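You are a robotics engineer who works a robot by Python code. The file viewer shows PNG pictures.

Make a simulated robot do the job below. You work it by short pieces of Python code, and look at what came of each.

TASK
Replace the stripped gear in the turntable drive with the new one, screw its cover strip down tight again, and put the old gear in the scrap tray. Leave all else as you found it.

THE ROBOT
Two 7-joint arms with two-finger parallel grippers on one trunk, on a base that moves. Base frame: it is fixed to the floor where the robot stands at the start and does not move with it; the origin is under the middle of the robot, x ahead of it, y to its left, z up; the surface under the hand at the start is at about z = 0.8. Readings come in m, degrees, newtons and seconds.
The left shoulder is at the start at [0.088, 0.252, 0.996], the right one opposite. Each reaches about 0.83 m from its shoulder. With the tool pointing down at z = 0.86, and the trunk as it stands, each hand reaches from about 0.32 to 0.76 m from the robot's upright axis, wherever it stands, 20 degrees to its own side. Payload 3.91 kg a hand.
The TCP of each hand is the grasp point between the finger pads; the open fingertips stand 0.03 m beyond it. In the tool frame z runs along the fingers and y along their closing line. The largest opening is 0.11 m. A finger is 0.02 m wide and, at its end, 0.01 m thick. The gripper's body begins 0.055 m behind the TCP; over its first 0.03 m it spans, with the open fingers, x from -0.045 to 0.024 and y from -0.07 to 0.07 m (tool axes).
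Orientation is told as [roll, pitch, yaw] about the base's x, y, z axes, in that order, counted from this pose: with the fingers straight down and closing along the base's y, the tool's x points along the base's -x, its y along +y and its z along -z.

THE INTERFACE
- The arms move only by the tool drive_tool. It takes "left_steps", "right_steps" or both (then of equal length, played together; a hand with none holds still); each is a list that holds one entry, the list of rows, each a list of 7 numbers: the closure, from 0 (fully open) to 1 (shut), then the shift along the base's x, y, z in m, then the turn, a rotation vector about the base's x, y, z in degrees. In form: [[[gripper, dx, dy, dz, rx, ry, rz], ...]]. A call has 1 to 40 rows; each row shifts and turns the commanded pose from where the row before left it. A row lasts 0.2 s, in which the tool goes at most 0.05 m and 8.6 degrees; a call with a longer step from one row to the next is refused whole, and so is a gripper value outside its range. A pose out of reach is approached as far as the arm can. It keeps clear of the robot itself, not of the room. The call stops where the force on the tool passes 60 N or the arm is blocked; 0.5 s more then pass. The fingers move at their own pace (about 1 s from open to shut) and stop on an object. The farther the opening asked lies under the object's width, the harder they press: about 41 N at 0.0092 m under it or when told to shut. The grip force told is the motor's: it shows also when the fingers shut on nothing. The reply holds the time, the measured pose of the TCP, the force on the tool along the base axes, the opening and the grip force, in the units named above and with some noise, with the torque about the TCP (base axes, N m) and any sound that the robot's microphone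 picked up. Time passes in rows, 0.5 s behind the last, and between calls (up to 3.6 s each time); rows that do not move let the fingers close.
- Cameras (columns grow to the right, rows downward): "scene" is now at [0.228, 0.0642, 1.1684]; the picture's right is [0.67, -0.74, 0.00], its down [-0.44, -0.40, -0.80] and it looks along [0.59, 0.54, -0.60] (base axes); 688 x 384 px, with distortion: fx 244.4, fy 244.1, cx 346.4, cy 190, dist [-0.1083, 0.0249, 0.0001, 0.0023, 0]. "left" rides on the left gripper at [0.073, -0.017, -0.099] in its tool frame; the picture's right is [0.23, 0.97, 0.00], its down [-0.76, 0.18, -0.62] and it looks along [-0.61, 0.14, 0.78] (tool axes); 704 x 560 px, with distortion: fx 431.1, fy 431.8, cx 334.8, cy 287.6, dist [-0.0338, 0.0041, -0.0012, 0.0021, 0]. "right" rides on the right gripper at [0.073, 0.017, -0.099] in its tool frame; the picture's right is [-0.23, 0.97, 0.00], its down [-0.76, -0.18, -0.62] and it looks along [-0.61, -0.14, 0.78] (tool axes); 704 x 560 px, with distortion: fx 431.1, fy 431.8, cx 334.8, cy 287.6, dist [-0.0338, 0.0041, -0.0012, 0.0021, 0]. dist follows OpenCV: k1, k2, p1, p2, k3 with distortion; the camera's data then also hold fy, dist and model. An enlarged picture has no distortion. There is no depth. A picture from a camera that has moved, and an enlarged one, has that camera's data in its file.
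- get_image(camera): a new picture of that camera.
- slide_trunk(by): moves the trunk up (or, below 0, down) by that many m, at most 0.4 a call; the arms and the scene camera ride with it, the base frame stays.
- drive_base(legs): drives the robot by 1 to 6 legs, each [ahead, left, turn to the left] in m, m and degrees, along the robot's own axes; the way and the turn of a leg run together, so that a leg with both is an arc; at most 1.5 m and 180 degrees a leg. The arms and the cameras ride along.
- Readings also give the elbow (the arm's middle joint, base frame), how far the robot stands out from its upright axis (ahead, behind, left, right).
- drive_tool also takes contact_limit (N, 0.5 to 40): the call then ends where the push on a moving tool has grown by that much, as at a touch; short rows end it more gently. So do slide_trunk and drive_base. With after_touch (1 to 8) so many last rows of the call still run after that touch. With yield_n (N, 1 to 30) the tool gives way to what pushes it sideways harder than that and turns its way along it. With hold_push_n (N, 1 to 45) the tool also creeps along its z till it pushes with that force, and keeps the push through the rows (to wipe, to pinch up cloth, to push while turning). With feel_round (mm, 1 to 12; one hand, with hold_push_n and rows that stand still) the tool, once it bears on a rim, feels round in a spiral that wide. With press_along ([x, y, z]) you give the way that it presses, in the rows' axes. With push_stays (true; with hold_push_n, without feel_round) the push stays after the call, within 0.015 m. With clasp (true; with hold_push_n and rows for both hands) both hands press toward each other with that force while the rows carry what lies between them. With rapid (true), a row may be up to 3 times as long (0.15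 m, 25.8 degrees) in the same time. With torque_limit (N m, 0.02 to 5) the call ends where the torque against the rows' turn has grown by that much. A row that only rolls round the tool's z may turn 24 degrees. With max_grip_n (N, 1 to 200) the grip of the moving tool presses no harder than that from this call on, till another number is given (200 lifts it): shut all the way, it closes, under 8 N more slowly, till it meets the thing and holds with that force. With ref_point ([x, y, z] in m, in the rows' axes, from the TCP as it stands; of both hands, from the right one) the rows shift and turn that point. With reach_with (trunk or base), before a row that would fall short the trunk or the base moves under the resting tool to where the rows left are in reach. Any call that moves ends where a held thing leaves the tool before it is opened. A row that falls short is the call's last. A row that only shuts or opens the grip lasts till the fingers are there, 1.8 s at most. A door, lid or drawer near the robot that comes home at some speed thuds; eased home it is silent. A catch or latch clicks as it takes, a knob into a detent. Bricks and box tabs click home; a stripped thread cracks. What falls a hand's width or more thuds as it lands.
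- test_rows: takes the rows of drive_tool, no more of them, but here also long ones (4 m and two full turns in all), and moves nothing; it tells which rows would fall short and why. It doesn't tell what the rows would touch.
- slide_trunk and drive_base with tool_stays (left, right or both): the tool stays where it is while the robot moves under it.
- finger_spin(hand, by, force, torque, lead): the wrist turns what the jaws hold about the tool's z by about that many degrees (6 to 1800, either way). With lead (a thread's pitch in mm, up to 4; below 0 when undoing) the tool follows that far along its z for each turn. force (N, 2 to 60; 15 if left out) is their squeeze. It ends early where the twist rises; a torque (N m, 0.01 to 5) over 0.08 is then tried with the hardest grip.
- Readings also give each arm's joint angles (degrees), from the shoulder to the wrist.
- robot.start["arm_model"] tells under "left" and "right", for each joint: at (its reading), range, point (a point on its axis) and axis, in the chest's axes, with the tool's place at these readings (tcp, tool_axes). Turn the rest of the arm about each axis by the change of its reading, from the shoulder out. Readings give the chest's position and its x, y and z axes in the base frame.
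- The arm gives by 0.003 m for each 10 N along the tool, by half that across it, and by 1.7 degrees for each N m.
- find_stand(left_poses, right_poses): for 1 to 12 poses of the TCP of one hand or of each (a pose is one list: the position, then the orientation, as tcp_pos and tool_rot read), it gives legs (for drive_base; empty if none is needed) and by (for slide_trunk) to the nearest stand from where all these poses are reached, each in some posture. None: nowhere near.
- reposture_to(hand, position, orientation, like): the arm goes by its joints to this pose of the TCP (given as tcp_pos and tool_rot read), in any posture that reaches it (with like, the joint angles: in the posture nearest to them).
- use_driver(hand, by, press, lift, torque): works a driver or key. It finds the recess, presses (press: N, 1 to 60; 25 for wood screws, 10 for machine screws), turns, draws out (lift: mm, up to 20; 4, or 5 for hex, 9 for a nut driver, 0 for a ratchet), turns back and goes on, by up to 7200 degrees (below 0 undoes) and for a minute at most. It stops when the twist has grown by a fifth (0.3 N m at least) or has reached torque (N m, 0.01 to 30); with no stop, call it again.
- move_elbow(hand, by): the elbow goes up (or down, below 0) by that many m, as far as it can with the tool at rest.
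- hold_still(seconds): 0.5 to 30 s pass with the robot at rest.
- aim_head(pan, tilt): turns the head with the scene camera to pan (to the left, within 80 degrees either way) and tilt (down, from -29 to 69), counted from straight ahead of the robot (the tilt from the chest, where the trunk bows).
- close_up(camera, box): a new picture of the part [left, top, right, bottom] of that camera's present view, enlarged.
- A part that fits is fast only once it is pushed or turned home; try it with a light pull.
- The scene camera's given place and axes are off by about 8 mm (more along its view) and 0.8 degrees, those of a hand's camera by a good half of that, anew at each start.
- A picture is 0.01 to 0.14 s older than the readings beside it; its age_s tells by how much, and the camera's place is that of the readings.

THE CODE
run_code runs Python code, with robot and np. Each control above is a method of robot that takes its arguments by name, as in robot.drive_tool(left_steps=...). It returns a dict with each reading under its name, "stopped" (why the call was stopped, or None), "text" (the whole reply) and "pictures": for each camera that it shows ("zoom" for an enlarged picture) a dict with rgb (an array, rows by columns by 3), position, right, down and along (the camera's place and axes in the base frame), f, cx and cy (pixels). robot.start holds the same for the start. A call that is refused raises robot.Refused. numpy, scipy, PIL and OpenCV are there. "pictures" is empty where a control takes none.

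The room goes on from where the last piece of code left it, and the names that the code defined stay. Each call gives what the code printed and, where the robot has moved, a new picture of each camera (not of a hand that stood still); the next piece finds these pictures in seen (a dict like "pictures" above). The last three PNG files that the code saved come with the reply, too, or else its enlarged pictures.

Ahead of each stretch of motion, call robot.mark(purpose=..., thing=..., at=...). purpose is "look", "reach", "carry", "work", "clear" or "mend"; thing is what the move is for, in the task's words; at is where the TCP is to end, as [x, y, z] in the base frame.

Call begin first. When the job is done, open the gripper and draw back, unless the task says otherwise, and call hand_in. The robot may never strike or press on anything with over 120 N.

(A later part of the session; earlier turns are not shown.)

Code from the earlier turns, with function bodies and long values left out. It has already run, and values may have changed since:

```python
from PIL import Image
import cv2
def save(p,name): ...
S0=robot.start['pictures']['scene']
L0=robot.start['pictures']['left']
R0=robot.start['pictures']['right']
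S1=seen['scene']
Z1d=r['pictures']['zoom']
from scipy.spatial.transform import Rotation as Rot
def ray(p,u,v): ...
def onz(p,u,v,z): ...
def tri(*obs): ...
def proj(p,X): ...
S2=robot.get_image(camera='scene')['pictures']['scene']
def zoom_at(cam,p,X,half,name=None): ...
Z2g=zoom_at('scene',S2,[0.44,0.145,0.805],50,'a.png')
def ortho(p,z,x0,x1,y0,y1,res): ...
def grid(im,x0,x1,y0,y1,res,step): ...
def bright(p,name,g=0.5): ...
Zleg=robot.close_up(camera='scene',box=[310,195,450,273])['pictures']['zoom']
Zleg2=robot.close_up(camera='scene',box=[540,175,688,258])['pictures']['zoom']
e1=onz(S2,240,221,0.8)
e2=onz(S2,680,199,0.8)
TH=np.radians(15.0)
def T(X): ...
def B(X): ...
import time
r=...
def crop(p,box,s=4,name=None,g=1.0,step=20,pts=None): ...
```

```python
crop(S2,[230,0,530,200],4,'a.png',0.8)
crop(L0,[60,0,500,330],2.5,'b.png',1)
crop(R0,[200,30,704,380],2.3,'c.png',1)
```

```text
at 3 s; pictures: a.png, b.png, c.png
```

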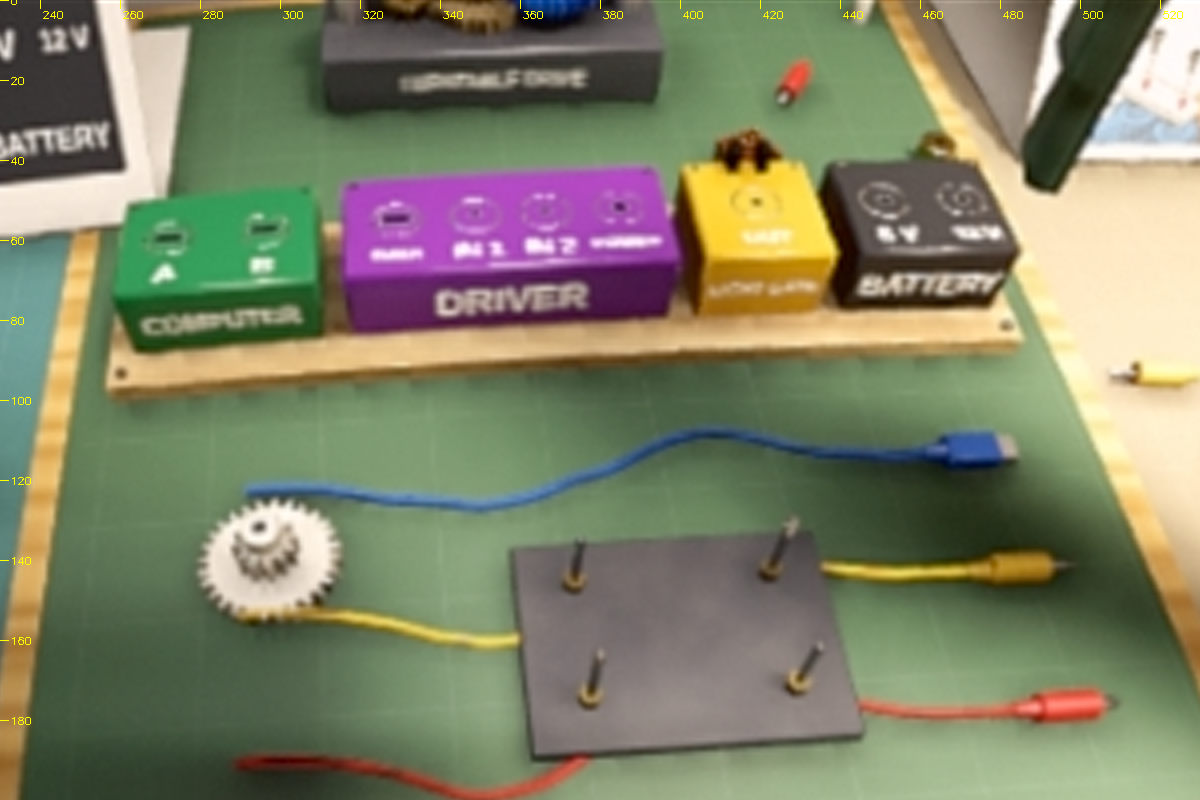

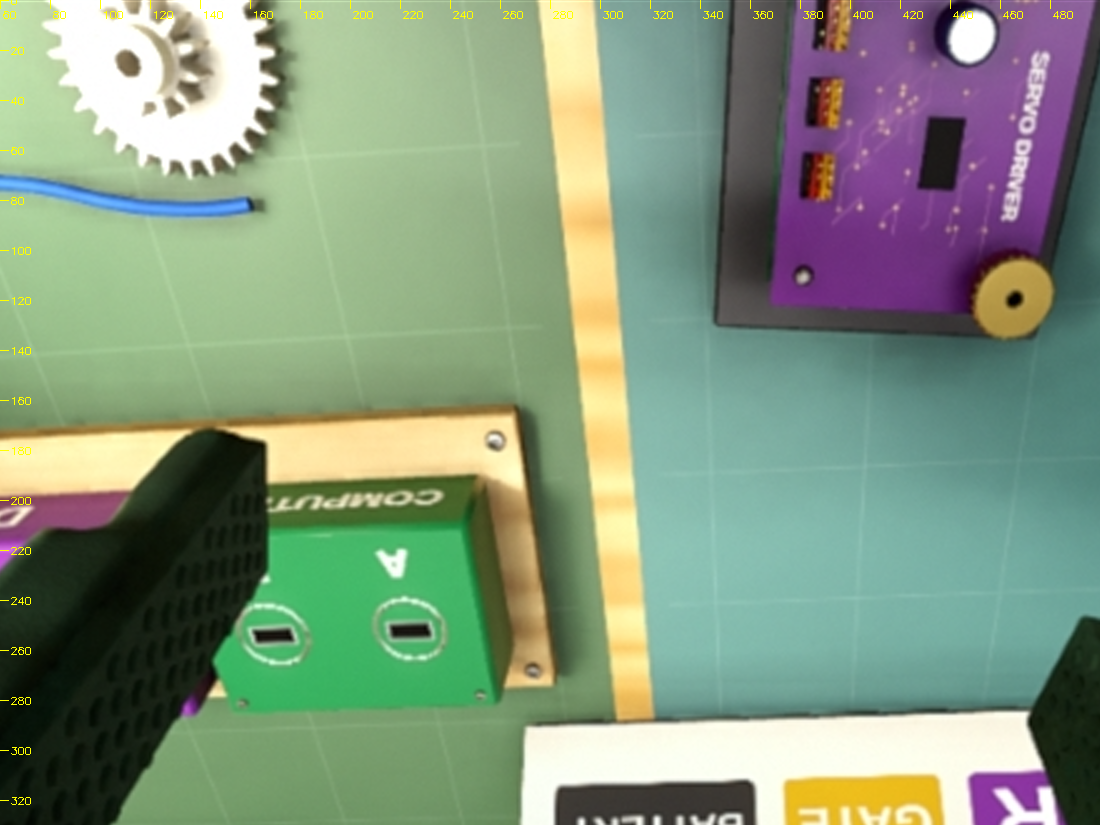

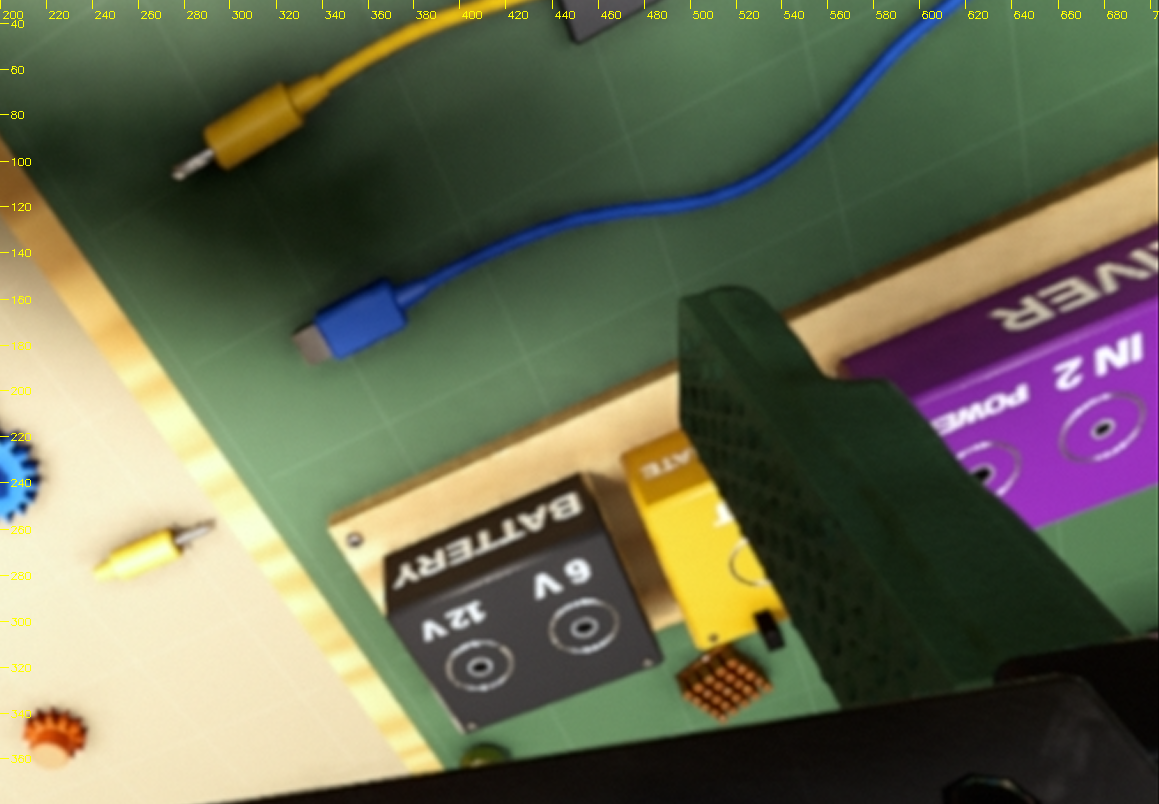

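```python
from scipy.optimize import least_squares
CAL={'scene':np.zeros(6),'left':np.zeros(6),'right':np.zeros(6)}
V={}
def addv(name,p,cam):
    q=dict(p); q['cam']=cam; V[name]=q; return q
for n,p,c in (('S0',S0,'scene'),('S1',S1,'scene'),('S2',S2,'scene'),('L0',L0,'left'),('R0',R0,'right'),('Z1d',Z1d,'scene'),('Z2g',Z2g,'scene'),('Zleg',Zleg,'scene'),('Zleg2',Zleg2,'scene')): addv(n,p,c)
def cor(p,c=None):
    if isinstance(p,str): p=V[p]
    if c is None: c=CAL[p['cam']]
    Rm=np.stack([p['right'],p['down'],p['along']],1)
    u,_,vt=np.linalg.svd(Rm); Rm=u@vt
    R2=Rm@Rot.from_rotvec(c[3:]).as_matrix()
    q=dict(p); q['position']=np.array(p['position'])+Rm@c[:3]; q['right'],q['down'],q['along']=R2.T
    return q
OBS={}
def ob(pt,view,x,y,box=(0,0),s=1): OBS.setdefault(pt,{})[view]=(box[0]+x/s,box[1]+y/s)
for k,xy in dict(bsL=(76,717),bsR=(1075,1043),uA=(163,626),uB=(251,650),data=(375,688),power=(601,753),out=(754,798),v6=(912,845),v12=(1020,874),ghole=(151,923),bw=(146,874),scL=(393,441),scR=(668,507),h1=(517,474),h2=(586,490),signTR=(286,86),signBack=(233,449),dFL=(334,556),dFR=(657,644)).items(): ob(k,'S0',*xy,(360,50),4)
for k,xy in dict(bsR=(978,327),uA=(285,577),uB=(392,524),data=(514,465),power=(692,379),out=(787,333),scL=(438,266),scR=(652,193),h1=(543,232),h2=(597,214),signTR=(96,50),signBack=(316,350),dFL=(450,377),dFR=(704,273)).items(): ob(k,'S1',*xy,(0,160),3)
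for k,xy in dict(bsL=(121,373),bsR=(1006,326),uA=(167,238),uB=(265,228),data=(396,218),power=(620,207),out=(757,202),v6=(885,200),v12=(962,199),ghole=(259,527),bw=(246,492),signBack=(190,27),dFL=(328,111),dFR=(659,100)).items(): ob(k,'S2',*xy,(230,0),4)
for k,xy in dict(bsL=(495,440),uA=(410,630),uB=(273,635),ghole=(128,63),bw=(252,205)).items(): ob(k,'L0',*xy,(60,0),2.5)
for k,xy in dict(bsR=(355,540),v6=(584,627),v12=(480,666),power=(983,474)).items(): ob(k,'R0',*xy,(200,30),2.3)
def runBA(OBS,verbose=True):
    names=[k for k in OBS if len(OBS[k])>1]
    X0=np.array([tri(*[(cor(v),*uv) for v,uv in OBS[k].items()])[0] for k in names])
    cams=list(CAL)
    def res(x):
        C={c:x[6*i:6*i+6] for i,c in enumerate(cams)}; P=x[18:].reshape(-1,3)
        cv={v:cor(V[v],C[V[v]['cam']]) for v in set(v for k in names for v in OBS[k])}
        r=[]
        for k,X in zip(names,P):
            for v,uv in OBS[k].items(): r+=list((proj(cv[v],X)-uv)/0.5)
        for c in cams:
            s=1 if c=='scene' else 0.6
            r+=list(C[c][:3]/(np.array([0.005,0.005,0.008])*s))+list(C[c][3:]/np.radians(0.6*s))
        return np.array(r)
    sol=least_squares(res,np.r_[np.concatenate([CAL[c] for c in cams]),X0.ravel()],x_scale=0.01)
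    for i,c in enumerate(cams):
        CAL[c]=sol.x[6*i:6*i+6]; print(c,CAL[c][:3]*1000,np.degrees(CAL[c][3:]))
    print('rms',np.sqrt(np.mean(sol.fun[:-18]**2))*0.5)
    return dict(zip(names,sol.x[18:].reshape(-1,3)))
P=runBA(OBS)
for k,X in P.items(): print(k,X,T(X))
d=P['bsL']-P['bsR']; print(np.degrees(np.arctan2(-d[0],d[1])))
print('back edge',T(onz(cor('S0'),435,161,0.8)),T(onz(cor('S0'),560,192,0.8)),'front',T(onz(cor('S2'),240,221,0.8)),T(onz(cor('S2'),680,199,0.8)))
print('sign BR',T(onz(cor('L0'),270,290,0.8)))
fl=T(onz(cor('S1'),388+520/3.5,838/3.5,0)); print('side wall floor',fl)
for uv in [(388+455/3.5,20/3.5),(388+395/3.5,370/3.5)]:
    o,d=ray(cor('S1'),*uv); o=T(o); d=T(d); print(o+d*(fl[1]-o[1])/d[1])
for uv in [(206,255),(222,287),(250,286)]: print(T(onz(cor('Zleg2'),*uv,0)))
print(T(cor('Zleg')['position']))
for uv in [(289,156),(265,246),(322,154),(284,248),(402,149),(335,259),(465,118)]:
    o,d=ray(cor('Zleg'),*uv); d=T(d); print(uv,d[1]/d[0])
```

```text
scene [ -6.6983   1.7603 -13.4409] [-0.2578 -0.3489  0.5745]
left [-0.4279 -2.6804  0.1336] [ 0.2328 -0.0439 -0.0101]
right [0.6575 2.3506 3.3349] [-0.2432 -0.0139 -0.0613]
rms 0.1973249459833228
bsL [0.517 0.251 0.806] [0.5644 0.1086 0.806 ]
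bsR [ 0.6266 -0.1571  0.812 ] [ 0.5645 -0.3139  0.812 ]
uA [0.5696 0.2357 0.8422] [0.6112 0.0802 0.8422]
uB [0.5813 0.1928 0.8429] [0.6114 0.0358 0.8429]
data [0.5903 0.1321 0.8493] [ 0.6043 -0.0252  0.8493]
power [0.6195 0.0348 0.8483] [ 0.6074 -0.1267  0.8483]
out [ 0.6404 -0.0271  0.8455] [ 0.6116 -0.1919  0.8455]
v6 [ 0.6536 -0.0856  0.8477] [ 0.6092 -0.2519  0.8477]
v12 [ 0.6626 -0.1217  0.8488] [ 0.6085 -0.289   0.8488]
ghole [0.4305 0.1511 0.8232] [0.4549 0.0345 0.8232]
bw [0.4652 0.1732 0.7981] [0.4942 0.0469 0.7981]
scL [0.7839 0.2072 0.8705] [ 0.8108 -0.0028  0.8705]
scR [0.8202 0.0546 0.872 ] [ 0.8064 -0.1595  0.872 ]
h1 [0.7937 0.1344 0.8732] [ 0.8015 -0.0756  0.8732]
h2 [0.8108 0.0975 0.8692] [ 0.8084 -0.1157  0.8692]
signTR [0.7727 0.3127 1.0651] [0.8273 0.102  1.0651]
signBack [0.8188 0.3265 0.8005] [0.8754 0.1034 0.8005]
dFL [0.737  0.2109 0.8048] [0.7665 0.013  0.8048]
dFR [0.7922 0.0278 0.8   ] [ 0.7725 -0.1782  0.8   ]
15.02560809489835
back edge [0.9095 0.0601 0.8   ] [ 0.9045 -0.2772  0.8   ] front [0.3181 0.1173 0.8   ] [ 0.3082 -0.5873  0.8   ]
sign BR [0.6844 0.1027 0.8   ]
side wall floor [ 0.4061 -2.2642  0.    ]
[ 0.9491 -2.2642  1.685 ]
[ 0.9314 -2.2642  0.9995]
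[ 0.4022 -1.2421  0.    ]
[ 0.3642 -1.2425  0.    ]
[ 0.3634 -1.2756  0.    ]
[ 0.2091 -0.037   1.1388]
(289, 156) -0.39269905032036484
(265, 246) -0.4050195974289111
(322, 154) -0.5044194141450561
(284, 248) -0.49930597172155766
(402, 149) -0.7751912118964439
(335, 259) -0.7838611412257758
(465, 118) -0.9171439501055151
at 3 s; pictures: none, as the robot has not moved
```

```python
R_DOWN=np.diag([-1.,1,-1])
def Rtool(rpy): return Rot.from_euler('xyz',rpy,degrees=True).as_matrix()@R_DOWN
def rpy(Rm): return Rot.from_matrix(Rm@R_DOWN.T).as_euler('xyz',degrees=True)
def Rz(a): return Rot.from_euler('z',a,degrees=True).as_matrix()
def Ry(a): return Rot.from_euler('y',a,degrees=True).as_matrix()
def Rx(a): return Rot.from_euler('x',a,degrees=True).as_matrix()
def tp(n,t,z,roll=0,pitch=0,yaw=0): return [float(a) for a in B([n,t,z])]+[roll,pitch,yaw+15]
def fs(**kw):
    r=robot.find_stand(**kw)
    if r['legs'] is None: return None
    L=r['legs']
    if not L: return ('here',r['by'])
    s=np.sum(L,0); return (T(s[:2]).round(3),s[2]-15,r['by'])
for n in (0.85,0.9,0.95,1.0,1.05,1.1):
    print(n,fs(right_poses=[tp(n,0.25,0.95)]))
RS=[tp(0.81,-0.003,0.965),tp(0.81,-0.16,0.965),tp(0.81,-0.16,1.0)]
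print('R',fs(right_poses=RS))
for pit in (0,-15,-30,-45):
    print(pit,fs(right_poses=RS,left_poses=[tp(0.81,-0.076,0.875,0,pit,-40),tp(0.81,-0.116,0.91,0,pit,-40)]))
print('key',T(onz(cor('S0'),124,191,0.8)),T(onz(cor('S0'),154,174,0.8)),T(onz(cor('S0'),149,171,0.8)))
print('key',fs(left_poses=[tp(0.42,0.76,0.832),tp(0.42,0.76,0.95)]))
print('key+R',fs(left_poses=[tp(0.42,0.76,0.832),tp(0.42,0.76,0.95)],right_poses=RS))
```

```text
0.85 (array([0.295, 0.232]), np.float64(15.0), 0.2)
0.9 (array([0.223, 0.251]), np.float64(45.0), 0.2)
0.95 (array([0.223, 0.251]), np.float64(45.0), 0.2)
1.0 (array([0.223, 0.251]), np.float64(45.0), 0.2)
1.05 None
1.1 None
R (array([0.203, 0.179]), np.float64(15.0), 0.1)
0 None
-15 None
-30 None
-45 None
key [0.3767 0.7954 0.8   ] [0.4701 0.7999 0.8   ] [0.4723 0.8352 0.8   ]
key (array([0.039, 0.145]), np.float64(-15.0), 0.0)
key+R (array([0.203, 0.179]), np.float64(15.0), 0.1)
at 3 s; pictures: scene
```

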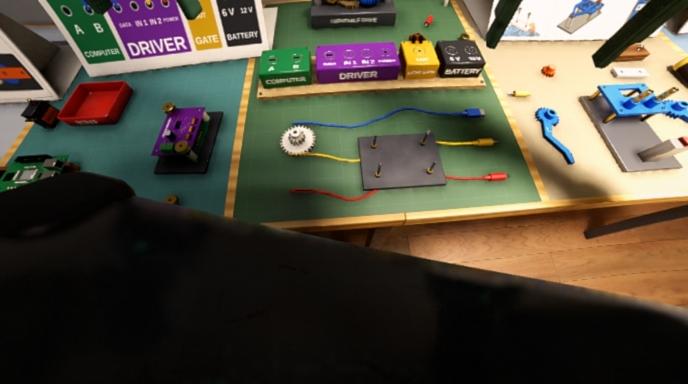

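```python
p0=np.array(robot.start['right_tcp_pos'])
for z in (1.0,1.1,1.2,1.3):
    for x in (0.45,0.5,0.55,0.6,0.65,0.7):
        d=np.array([x,-0.25,z])-p0
        r=robot.test_rows(right_steps=[[[0,*d,0,0,0]]]); print(z,x,r['text'][:330].replace('right hand would fall short: row 1 (row 1:',''))
```

```text
1.0 0.45 every row is in reach
1.0 0.5 every row is in reach
1.0 0.55 every row is in reach
1.0 0.6 every row is in reach
1.0 0.65 every row is in reach
1.0 0.7 every row is in reach
1.1 0.45 every row is in reach
1.1 0.5 every row is in reach
1.1 0.55 every row is in reach
1.1 0.6 every row is in reach
1.1 0.65 every row is in reach
1.1 0.7  joint 6, 7 at its end (1 is at the shoulder); short by 0.041 m and 0.0 degrees; no clear posture reaches the last pose from here; it does with the base 0.1 m ahead and 0.0 to the left; it does with the tool turned by [0.0, -30.0, 0.0] degrees about the base axes; with reach_with the rob
1.2 0.45  joint 1, 6 at its end (1 is at the shoulder); short by 0.062 m and 0.0 degrees; another posture of the arm reaches the last pose; with reach_with the robot looks for a place from which the rows are in reach)
1.2 0.5  joint 1, 6 at its end (1 is at the shoulder); short by 0.054 m and 0.0 degrees; the last pose is in reach with the trunk moved by 0.05 m; with reach_with the robot looks for a place from which the rows are in reach)
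1.2 0.55  joint 1, 6 at its end (1 is at the shoulder); short by 0.046 m and 0.0 degrees; the last pose is in reach with the trunk moved by 0.05 m; with reach_with the robot looks for a place from which the rows are in reach)
1.2 0.6  joint 1, 6 at its end (1 is at the shoulder); short by 0.036 m and 0.0 degrees; the last pose is in reach with the trunk moved by 0.15 m; with reach_with the robot looks for a place from which the rows are in reach)
1.2 0.65  joint 6 at its end (1 is at the shoulder); short by 0.053 m and 0.0 degrees; the last pose is in reach with the trunk moved by 0.15 m; with reach_with the robot looks for a place from which the rows are in reach)
1.2 0.7  joint 6 at its end (1 is at the shoulder); short by 0.096 m and 0.0 degrees; no clear posture reaches the last pose from here; it does with the base 0.1 m ahead and 0.0 to the left and the trunk moved by 0.15; with reach_with the robot looks for a place from which the rows are in reach)
1.3 0.45  joint 1, 6 at its end (1 is at the shoulder); short by 0.154 m and 0.0 degrees; the last pose is in reach with the trunk moved by 0.15 m; with reach_with the robot looks for a place from which the rows are in reach)
1.3 0.5  joint 1, 6 at its end (1 is at the shoulder); short by 0.149 m and 0.0 degrees; the last pose is in reach with the trunk moved by 0.15 m; with reach_with the robot looks for a place from which the rows are in reach)
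1.3 0.55  joint 1, 6 at its end (1 is at the shoulder); short by 0.147 m and 0.0 degrees; the last pose is in reach with the trunk moved by 0.2 m; with reach_with the robot looks for a place from which the rows are in reach)
1.3 0.6  joint 1, 6 at its end (1 is at the shoulder); short by 0.146 m and 0.0 degrees; the last pose is in reach with the trunk moved by 0.15 m; with reach_with the robot looks for a place from which the rows are in reach)
1.3 0.65  joint 1, 6 at its end (1 is at the shoulder); short by 0.146 m and 1.0 degrees; no clear posture reaches the last pose from here; it does with the base 0.2 m ahead and 0.0 to the left and the trunk moved by 0.15; with reach_with the robot looks for a place from which the rows are in rea
1.3 0.7  joint 1, 6 at its end (1 is at the shoulder); short by 0.164 m and 0.0 degrees; no clear posture reaches the last pose from here; it does with the base 0.2 m ahead and 0.0 to the left and the trunk moved by 0.15; with reach_with the robot looks for a place from which the rows are in rea
at 3 s; pictures: scene
```

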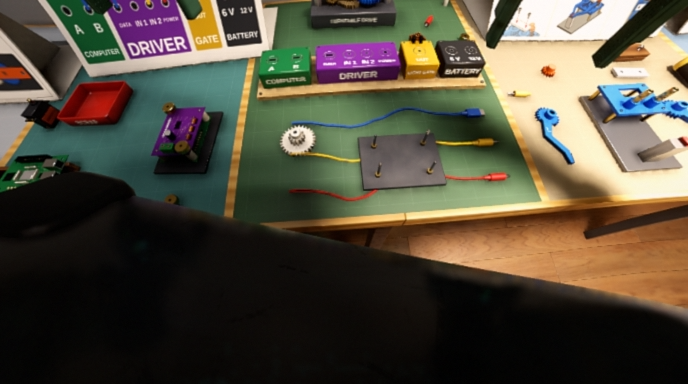

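```python
robot.mark(purpose='reach',thing='hex key and turntable drive (stand at the bench)',at=[0.4411,0.2957,1.18])
r=robot.slide_trunk(by=0.15); ST=r
print(r['text'])
```

```text
clock: 5.7
left_tcp_pos: [0.4404, 0.2956, 1.1789]
left_tool_rot: [0.1, 0.0, -0.1]
left_contact_force: [-0.6, -0.2, 0.0]
left_moment: [0.02, 0.01, 0.03]
left_grip_width: 0.1099
left_finger_force: 0.2
left_joint angles: [4.2, 137.6, 37.8, 103.7, 133.4, -85.5, 37.0]
left_elbow: [0.1819, 0.4625, 1.3701]
right_tcp_pos: [0.4925, -0.144, 1.1499]
right_tool_rot: [0.0, 0.1, 0.0]
right_contact_force: [0.0, 0.0, -1.1]
right_moment: [-0.03, 0.0, 0.01]
right_grip_width: 0.1098
right_finger_force: 0.1
right_joint angles: [126.1, 28.9, -68.9, 92.6, -79.2, 115.1, -112.2]
right_elbow: [0.3607, -0.3894, 1.2041]
trunk travel left (down, up): [-0.405, 0.109]
robot x, y, heading: [-0.0005, 0.003, -0.1]
stands out: [0.541, 0.289, 0.544, 0.464]
chest position: [0.045, 0.0003, 1.15]
chest axes: [[0.8963, 0.0, -0.4434], [0.0, 1.0, 0.0], [0.4434, 0.0, 0.8963]]
head pan, tilt: [12.1, 66.0]
at 6 s; pictures: scene, right, left
```

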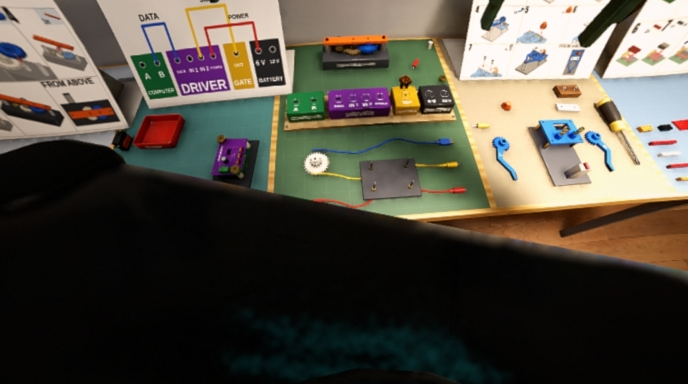

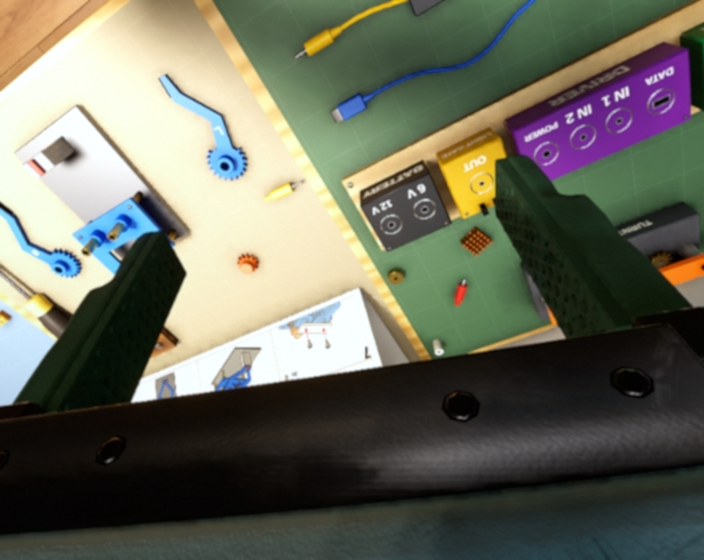

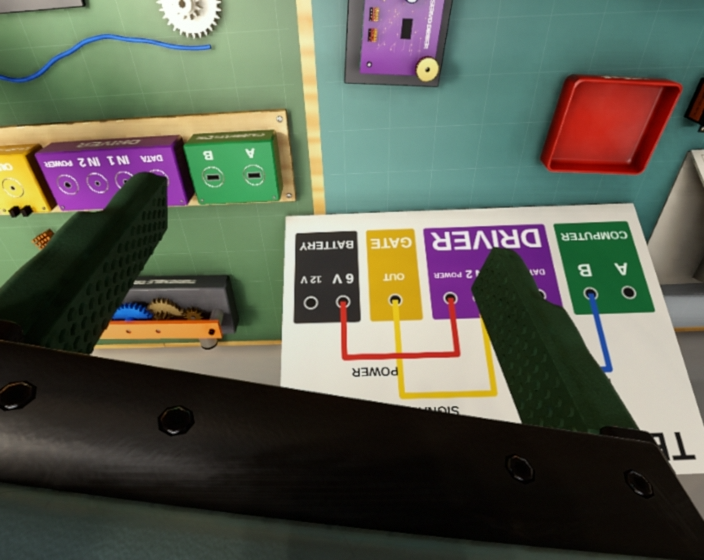

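```python
for n,c in (('S3','scene'),('L1','left'),('R1','right')): addv(n,robot.get_image(camera=c)['pictures'][c],c)
def zoom(name,cam,X,half,fn=None,g=1.0):
    p=dict(robot.get_image(camera=cam)['pictures'][cam]); p['cam']=cam
    z=zoom_at(cam,cor(p),X,half); addv(name,z,cam)
    if fn: bright(z,fn,g)
    return V[name]
zoom('L1d','left',B([0.81,-0.05,0.85]),80,'a.png',0.8)
zoom('S3d','scene',B([0.81,-0.08,0.85]),50,'b.png',0.8)
print('R',fs(right_poses=RS))
for pit in (0,-30):
    print(pit,fs(right_poses=RS[:2],left_poses=[tp(0.81,-0.076,0.875,0,pit,-40),tp(0.81,-0.116,0.91,0,pit,-40)]))
print('L',fs(left_poses=[tp(0.81,-0.076,0.875,0,0,-40),tp(0.81,-0.116,0.91,0,0,-40)]))
print('L+',fs(left_poses=[tp(0.81,-0.076,0.875,0,0,-40),tp(0.81,-0.116,0.91,0,0,-40),tp(0.585,0.445,0.86),tp(0.455,0.035,0.84)]))
for n in (0.8,0.85,0.9,0.95,1.0):
    print(n,fs(right_poses=[tp(n,0.05,0.95)],left_poses=[tp(n,0.55,0.95)]))
```

```text
R (array([0.203, 0.179]), np.float64(15.0), 0.0)
0 None
-30 None
L (array([ 0.193, -0.44 ]), np.float64(-15.0), 0.0)
L+ (array([0.092, 0.053]), np.float64(-75.0), 0.1)
0.8 (array([0.223, 0.251]), np.float64(0.0), -0.1)
0.85 (array([0.261, 0.396]), np.float64(0.0), 0.0)
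0.9 (array([0.261, 0.396]), np.float64(0.0), 0.0)
0.95 None
1.0 None
at 6 s; pictures: scene, a.png, b.png
```

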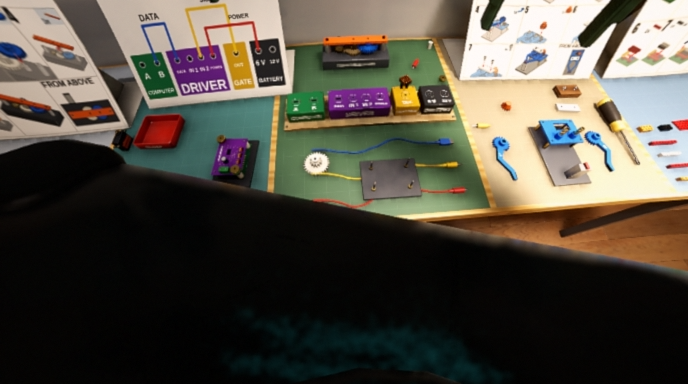

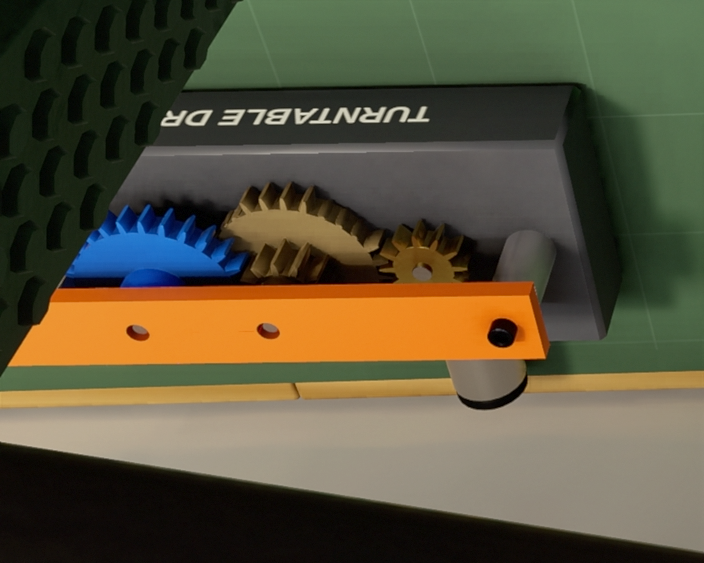

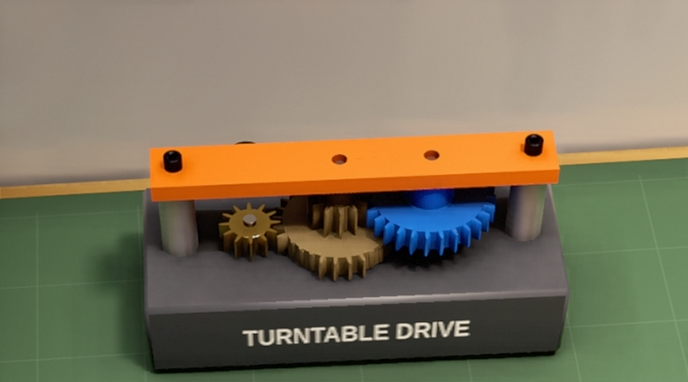

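```python
def leg(frm,to):
    # frm,to: (x,y,heading) in base frame; arc with constant body velocity
    th=np.radians(to[2]-frm[2]); d=np.array([to[0]-frm[0],to[1]-frm[1],0])
    v=Rz(-frm[2]-np.degrees(th)/2)@d/(np.sinc(th/2/np.pi))
    return [float(v[0]),float(v[1]),float(np.degrees(th))]
a=ST['robot x, y, heading']; b=[*B([0.06,0.16]),15]; c=[*B([0.2,0.22]),15]
legs=[leg(a,b),leg(b,c)]; print(legs)
robot.mark(purpose='reach',thing='hex key (stand at the bench)',at=[float(x) for x in B([0.64,0.516,1.18])])
r=robot.drive_base(legs=legs); ST=r
print(r['text'])
for n,c in (('S4','scene'),('L2','left'),('R2','right')): addv(n,robot.get_image(camera=c)['pictures'][c],c)
```

```text
[[0.03867584692982736, 0.16393087034059353, 15.1], [0.14, 0.05999999999999997, 0.0]]
clock: 9.3
left_tcp_pos: [0.485, 0.662, 1.1788]
left_tool_rot: [0.1, -0.2, 15.0]
left_contact_force: [-0.7, 0.0, -0.4]
left_moment: [0.03, -0.04, 0.01]
left_grip_width: 0.1099
left_finger_force: 0.1
left_joint angles: [4.3, 137.6, 37.9, 103.7, 133.4, -85.6, 37.0]
left_elbow: [0.1918, 0.7548, 1.3697]
right_tcp_pos: [0.6493, 0.252, 1.1512]
right_tool_rot: [0.0, 0.0, 15.0]
right_contact_force: [-0.8, -0.5, 0.4]
right_moment: [-0.01, 0.03, 0.01]
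right_grip_width: 0.1098
right_finger_force: 0.0
right_joint angles: [126.2, 28.9, -68.9, 92.7, -79.1, 115.2, -112.1]
right_elbow: [0.5858, -0.0175, 1.2032]
trunk travel left (down, up): [-0.405, 0.109]
robot x, y, heading: [0.1359, 0.2625, 14.8]
stands out: [0.54, 0.289, 0.544, 0.464]
chest position: [0.1795, 0.2728, 1.1509]
chest axes: [[0.8661, 0.232, -0.4427], [-0.2587, 0.966, 0.0002], [0.4277, 0.1143, 0.8966]]
head pan, tilt: [12.1, 66.0]
at 9 s; pictures: scene, right, left
```

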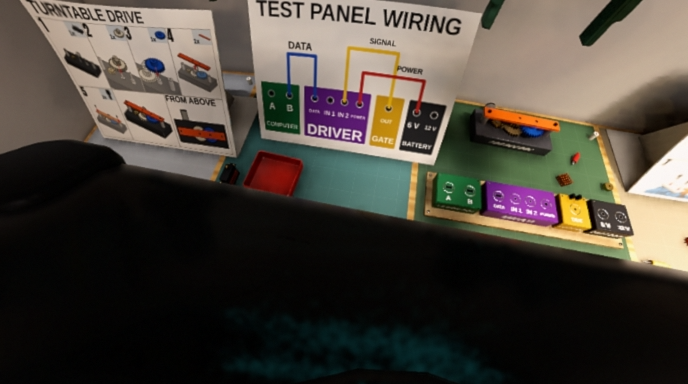

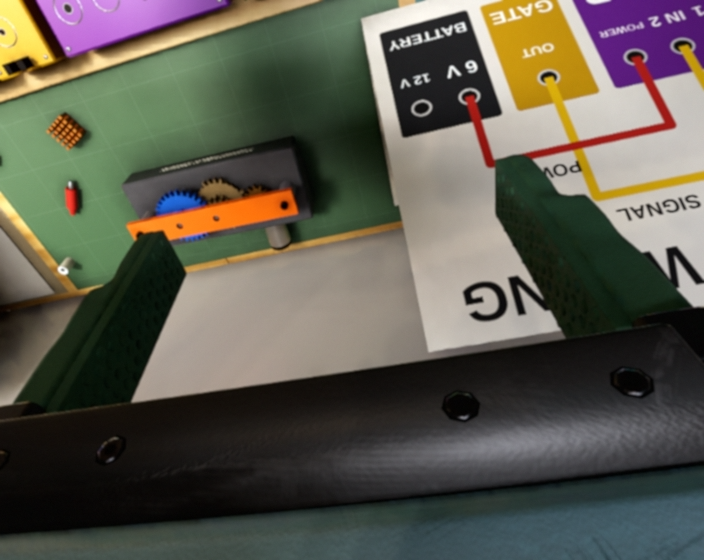

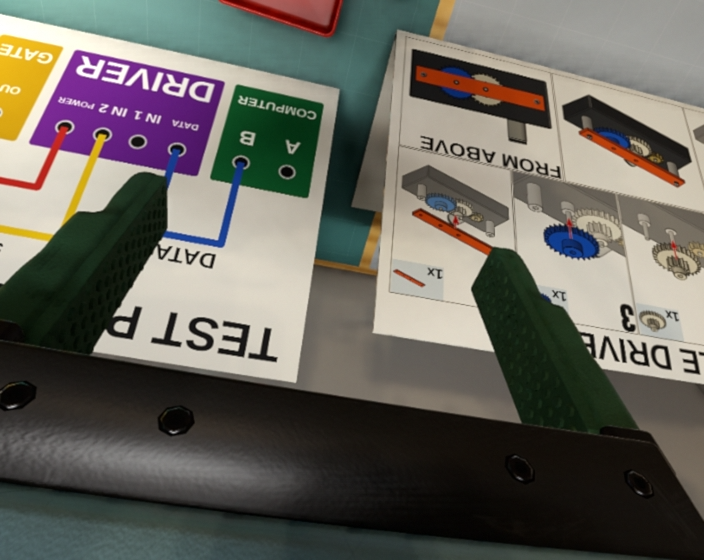

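```python
zoom('R2d','right',B([0.81,-0.08,0.85]),115,'a.png',0.7)
zoom('R2s','right',B([0.81,-0.003,0.87]),30,'b.png',0.5)
zoom('S4d','scene',B([0.81,-0.08,0.85]),57,'c.png',0.7)
AM=robot.start['arm_model']
def fk(h,q,full=False):
    m=AM[h]; R=np.eye(3); t=np.zeros(3); pts=[]
    for i in range(7):
        p=np.array(m['point'][i]); a=np.array(m['axis'][i]); a=a/np.linalg.norm(a)
        pts.append(R@p+t)
        Ri=Rot.from_rotvec(a*np.radians(q[i]-m['at'][i])).as_matrix()
        t=R@(p-Ri@p)+t; R=R@Ri
    out=(R@np.array(m['tcp'])+t,R@np.array(m['tool_axes']).T)
    return out+(np.array(pts),) if full else out
def chest(st): return np.array(st['chest position']),np.array(st['chest axes']).T
def fkw(h,q,ch):
    p,R,pts=fk(h,q,True); return ch[0]+ch[1]@p,ch[1]@R,ch[0]+pts@ch[1].T
for h in ('left','right'):
    p,R,pts=fkw(h,ST[h+'_joint angles'],chest(ST)); print(p,rpy(R),pts[3])
def ik(h,p,R,q0,ch,w=0.02,qref=None):
    lo,hi=np.array(AM[h]['range']).T
    if qref is None: qref=q0
    def res(q):
        pp,RR,_=fkw(h,q,ch)
        return np.r_[(pp-p)*1000,np.degrees(Rot.from_matrix(RR@R.T).as_rotvec())*3,(q-qref)*w]
    s=least_squares(res,np.clip(q0,lo+1e-3,hi-1e-3),bounds=(lo,hi),max_nfev=40)
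    return s.x,np.linalg.norm(s.fun[:6])
```

```text
[0.4855 0.6601 1.1799] [ 0.0621 -0.0904 14.9568] [0.1917 0.7552 1.3727]
[0.649  0.2492 1.1508] [-0.0494  0.0287 14.965 ] [ 0.5856 -0.0205  1.2052]
at 9 s; pictures: a.png, b.png, c.png
```

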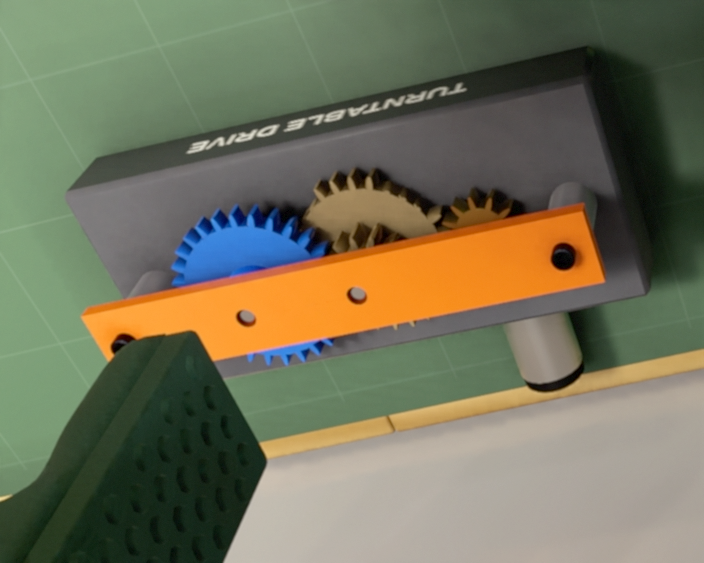

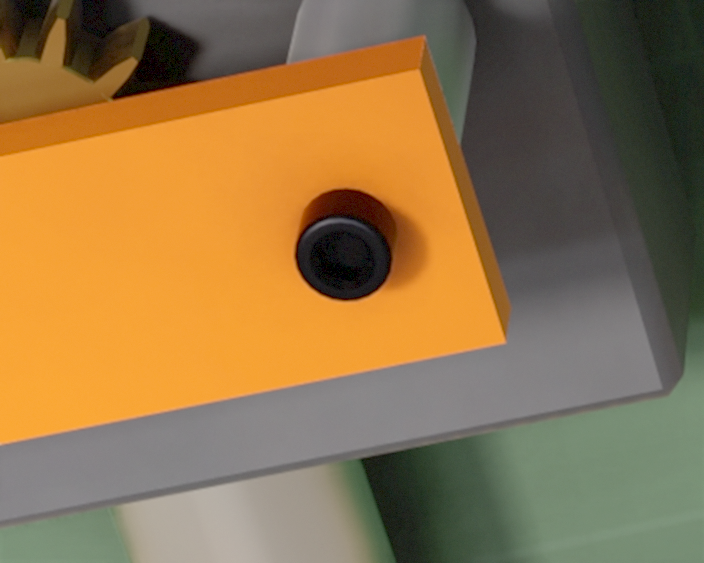

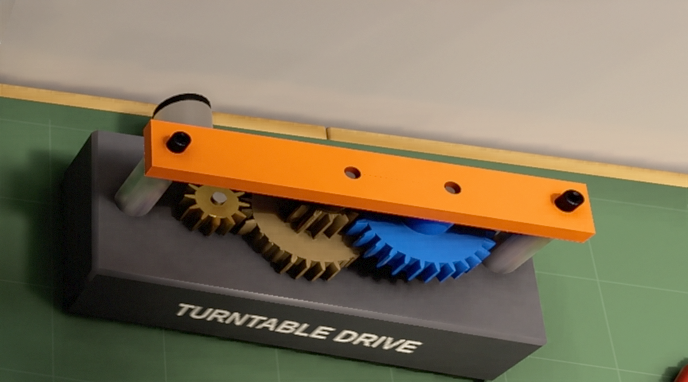

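```python
from scipy.spatial.transform import Slerp
from scipy.ndimage import gaussian_filter1d
def pose(h,st=None):
    st=st or ST
    return np.array(st[h+'_tcp_pos'],float),Rtool(st[h+'_tool_rot'])
def clo(w): return float(np.clip(1-w/0.11,0,1))
GR={'left':0.0,'right':0.0}
def mkrows(h,wps,n=None,v=0.035,w=6.5,g=None,start=None,smooth=0.06,gspan=(0,0.8)):
    p,R=start if start is not None else pose(h)
    Ps=[p]+[np.array(a,float) for a,_ in wps]; Rs=[R]
    for _,b in wps: Rs.append(Rs[-1] if b is None else b)
    cost=[max(np.linalg.norm(Ps[i+1]-Ps[i])/v,np.degrees(Rot.from_matrix(Rs[i+1]@Rs[i].T).magnitude())/w,1e-3) for i in range(len(wps))]
    s=np.r_[0,np.cumsum(cost)]
    if n is None: n=int(min(40,max(2,np.ceil(s[-1]+2))))
    sp=np.ones(n)
    if n>=6: sp[[0,-1]]=0.35; sp[[1,-2]]=0.75
    elif n>=3: sp[[0,-1]]=0.6
    u=np.r_[0,np.cumsum(sp)]/sp.sum()*s[-1]
    uu=np.linspace(0,s[-1],401); PP=np.stack([np.interp(uu,s,np.array(Ps)[:,k]) for k in range(3)],1)
    if smooth and len(wps)>1:
        ext=np.r_[2*PP[0]-PP[:0:-1],PP,2*PP[-1]-PP[-2::-1]]; PP=gaussian_filter1d(ext,400*smooth,axis=0)[400:801]
    Pn=np.stack([np.interp(u,uu,PP[:,k]) for k in range(3)],1)
    Rn=Slerp(s,Rot.from_matrix(np.array(Rs)))(np.clip(u,0,s[-1]))
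    g0=GR[h]; g1=g0 if g is None else g
    rows=[]
    for i in range(n):
        gi=g1 if (i+1)/n>gspan[0] else g0
        rows.append([float(gi),*map(float,Pn[i+1]-Pn[i]),*map(float,np.degrees((Rn[i+1]*Rn[i].inv()).as_rotvec()))])
    return rows
def show(r=None,hs=('left','right')):
    r=r or ST
    print('t',r['clock'],'stopped',r['stopped'])
    for h in hs:
        print(h,'T',T(r[h+'_tcp_pos']),'rot',r[h+'_tool_rot'],'F',T(r[h+'_contact_force']).round(1),'M',T(r[h+'_moment']).round(2),'w',r[h+'_grip_width'],'gf',r[h+'_finger_force'],'\n   q',r[h+'_joint angles'],'elbow',T(r[h+'_elbow']))
    known=('clock','left_','right_','trunk travel','robot x','stands out','chest','head pan')
    for l in r['text'].split('\n'):
        if not l.startswith(known) or 'mean' in l: print('  >',l)
def go(left=None,right=None,quiet=False,**kw):
    global ST
    a={}
    if left is not None: a['left_steps']=[left]
    if right is not None: a['right_steps']=[right]
    r=robot.drive_tool(**a,**kw); ST=r
    if left is not None: GR['left']=left[-1][0]
    if right is not None: GR['right']=right[-1][0]
    if not quiet: show(r,[h for h,x in (('left',left),('right',right)) if x is not None])
    return r
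def test(h,wps,g=0):
    p,R=pose(h); rows=[]
    for a,b in wps:
        b=R if b is None else b
        rows.append([g,*map(float,np.array(a)-p),*map(float,np.degrees(Rot.from_matrix(b@R.T).as_rotvec()))]); p,R=np.array(a),b
    print(h,robot.test_rows(**{h+'_steps':[rows]})['text'])
def TR(yaw=0,roll=0,pitch=0): return Rz(15)@Ry(pitch)@Rx(roll)@Rz(yaw)@R_DOWN
def mark(pu,th,at): robot.mark(purpose=pu,thing=th,at=[float(x) for x in at])
def sim(h,wps,ch=None,q=None,start=None,k=6):
    ch=ch or chest(ST); q=np.array(ST[h+'_joint angles']) if q is None else q
    p,R=start or fkw(h,q,ch)[:2]
    for a,b in wps:
        b=R if b is None else b
        sl=Slerp([0,1],Rot.from_matrix(np.array([R,b])))
        for s in np.linspace(0,1,k+1)[1:]:
            q,e=ik(h,p+(np.array(a)-p)*s,sl(s).as_matrix(),q,ch)
        print('  ',h,T(a),q.round(0),round(e,1),'elbow',T(fkw(h,q,ch)[2][3])); p,R=np.array(a),b
    return q
for al in (45,55):
    RL=TR(-90,-al); RR=TR(0,90-al); H=B([0.58,0.22,1.0])
    print(T(RL[:,0]),T(RR[:,2]))
    wl=[(B([0.415,0.797,0.92]),TR(2)),(B([0.415,0.797,0.83]),None),(B([0.43,0.76,0.96]),None),(B([0.55,0.5,1.02]),TR(-50,-15)),(H+0.055*RL[:,0]-0.0285*RL[:,2],RL)]
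    wr=[(H-0.07*RR[:,2],RR),(H,RR)]
    test('left',wl); sim('left',wl); test('right',wr); sim('right',wr)
```

```text
[-0.      0.7071 -0.7071] [-0.      0.7071 -0.7071]
left every row is in reach
   left [0.415 0.797 0.92 ] [ 60. 127. -69. 122. 105. -51.  -2.] 0.0 elbow [0.1725 0.7521 1.2956]
   left [0.415 0.797 0.83 ] [ 55. 116. -76. 118.  93. -41.   6.] 0.0 elbow [0.2099 0.781  1.2501]
   left [0.43 0.76 0.96] [ 61. 130. -61. 128. 107. -57.   4.] 0.0 elbow [0.1657 0.7425 1.3083]
   left [0.55 0.5  1.02] [  76.   69.  -30.  134.  102. -102.   12.] 0.0 elbow [0.3822 0.7732 1.0735]
   left [0.58   0.279  0.9813] [ 70.  37. -42. 130.  83. -79. -16.] 0.0 elbow [0.4701 0.6553 0.9585]
right every row is in reach
   right [0.58   0.1705 1.0495] [ 95.  42. -58. 129. -85.  69. -97.] 0.0 elbow [ 0.5136 -0.2402  1.0634]
   right [0.58 0.22 1.  ] [ 92.  35. -65. 127. -97.  65. -94.] 0.0 elbow [ 0.5304 -0.2021  1.0341]
[-0.      0.5736 -0.8192] [-0.      0.5736 -0.8192]
left every row is in reach
   left [0.415 0.797 0.92 ] [ 60. 127. -69. 122. 105. -51.  -2.] 0.0 elbow [0.1725 0.7521 1.2956]
   left [0.415 0.797 0.83 ] [ 55. 116. -76. 118.  93. -41.   6.] 0.0 elbow [0.2099 0.781  1.2501]
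   left [0.43 0.76 0.96] [ 61. 130. -61. 128. 107. -57.   4.] 0.0 elbow [0.1657 0.7425 1.3083]
   left [0.55 0.5  1.02] [  76.   69.  -30.  134.  102. -102.   12.] 0.0 elbow [0.3822 0.7732 1.0735]
   left [0.58   0.2749 0.9713] [ 62.  39. -39. 130.  85. -70. -23.] 0.0 elbow [0.4389 0.6645 0.9367]
right every row is in reach
   right [0.58   0.1798 1.0573] [103.  36. -61. 126. -85.  78. -92.] 0.0 elbow [ 0.5419 -0.2103  1.0913]
   right [0.58 0.22 1.  ] [ 98.  31. -68. 125. -96.  74. -90.] 0.0 elbow [ 0.551  -0.1809  1.0595]
at 9 s; pictures: scene
```

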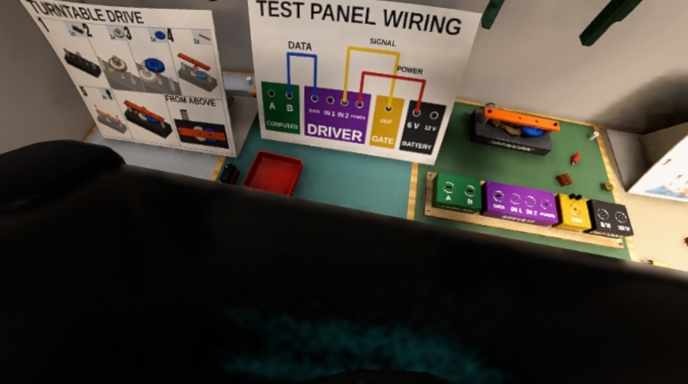

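```python
tg=B([0.412,0.797,0.90])
mark('reach','hex key',B([0.412,0.797,0.831]))
go(left=mkrows('left',[(B([0.47,0.72,1.07]),None),(tg,TR(2))],g=clo(0.036)))
addv('L3',robot.get_image(camera='left')['pictures']['left'],'left')
zoom('L3k','left',B([0.42,0.80,0.80]),150,'a.png',0.7)
```

```text
t 13.3 stopped None
left T [0.4135 0.7959 0.901 ] rot [-0.1, 0.3, 17.2] F [1.5 0.2 0.1] M [-0.02  0.01  0.02] w 0.0357 gf 0.0 
   q [72.6, 122.9, -76.9, 122.0, 97.2, -57.6, 1.9] elbow [0.1551 0.7658 1.2552]
  > left joints allow a turn about the tool's z of: [170.0, -170.0]
at 13 s; pictures: scene, left, a.png
```

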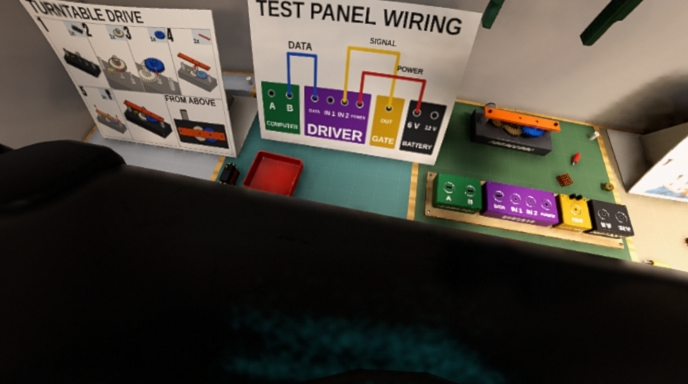

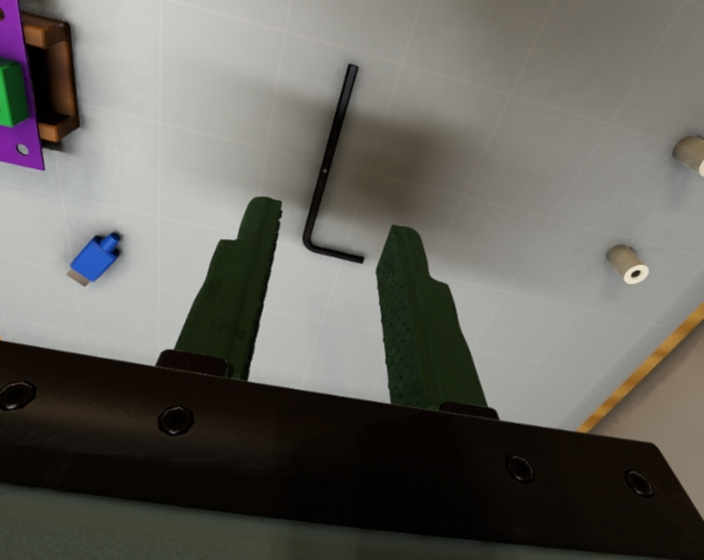

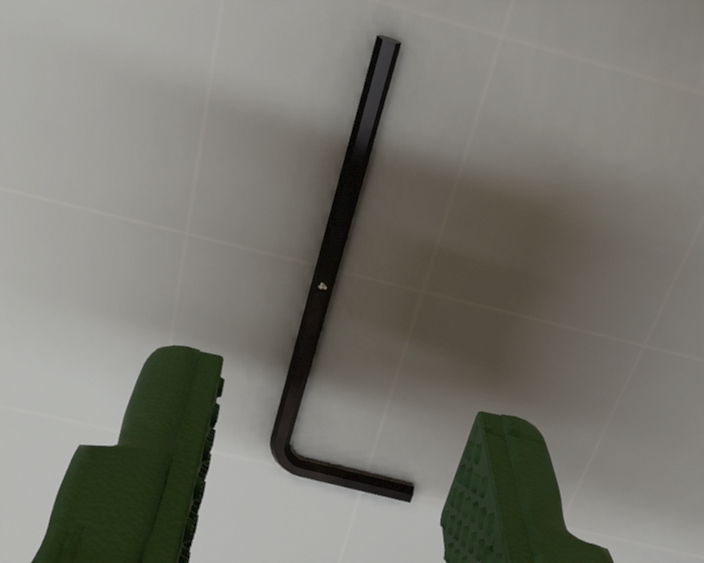

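```python
STS={'L3':ST}
c=cor('L3k')
for n,uv in dict(tip=(389,39),mid=(322,286),low=(283,438),corner=(277,460),short=(413,492),g1=(187,234),g2=(422,291),g3=(364,489),g4=(643,347),g5=(504,37)).items():
    print(n,T(onz(c,*uv,0.8015 if n[0]!='g' else 0.8)))
def zbox(name,cam,box,fn=None,g=1.0):
    z=robot.close_up(camera=cam,box=[int(b) for b in box])['pictures']['zoom']; addv(name,z,cam)
    if fn: bright(z,fn,g)
    return V[name]
zbox('L3f','left',[240,170,440,330],'a.png',0.5)
zbox('R2f1','right',[110,210,210,290],'b.png',0.5)
zbox('R2f2','right',[470,140,570,220],'c.png',0.5)
```

```text
tip [0.3734 0.7938 0.8015]
mid [0.4213 0.7938 0.8015]
low [0.4591 0.7943 0.8015]
corner [0.4653 0.7943 0.8015]
short [0.4655 0.8276 0.8015]
g1 [0.4185 0.7649 0.8   ]
g2 [0.4175 0.8144 0.8   ]
g3 [0.4688 0.8164 0.8   ]
g4 [0.417  0.8646 0.8   ]
g5 [0.3679 0.8138 0.8   ]
at 13 s; pictures: a.png, b.png, c.png
```

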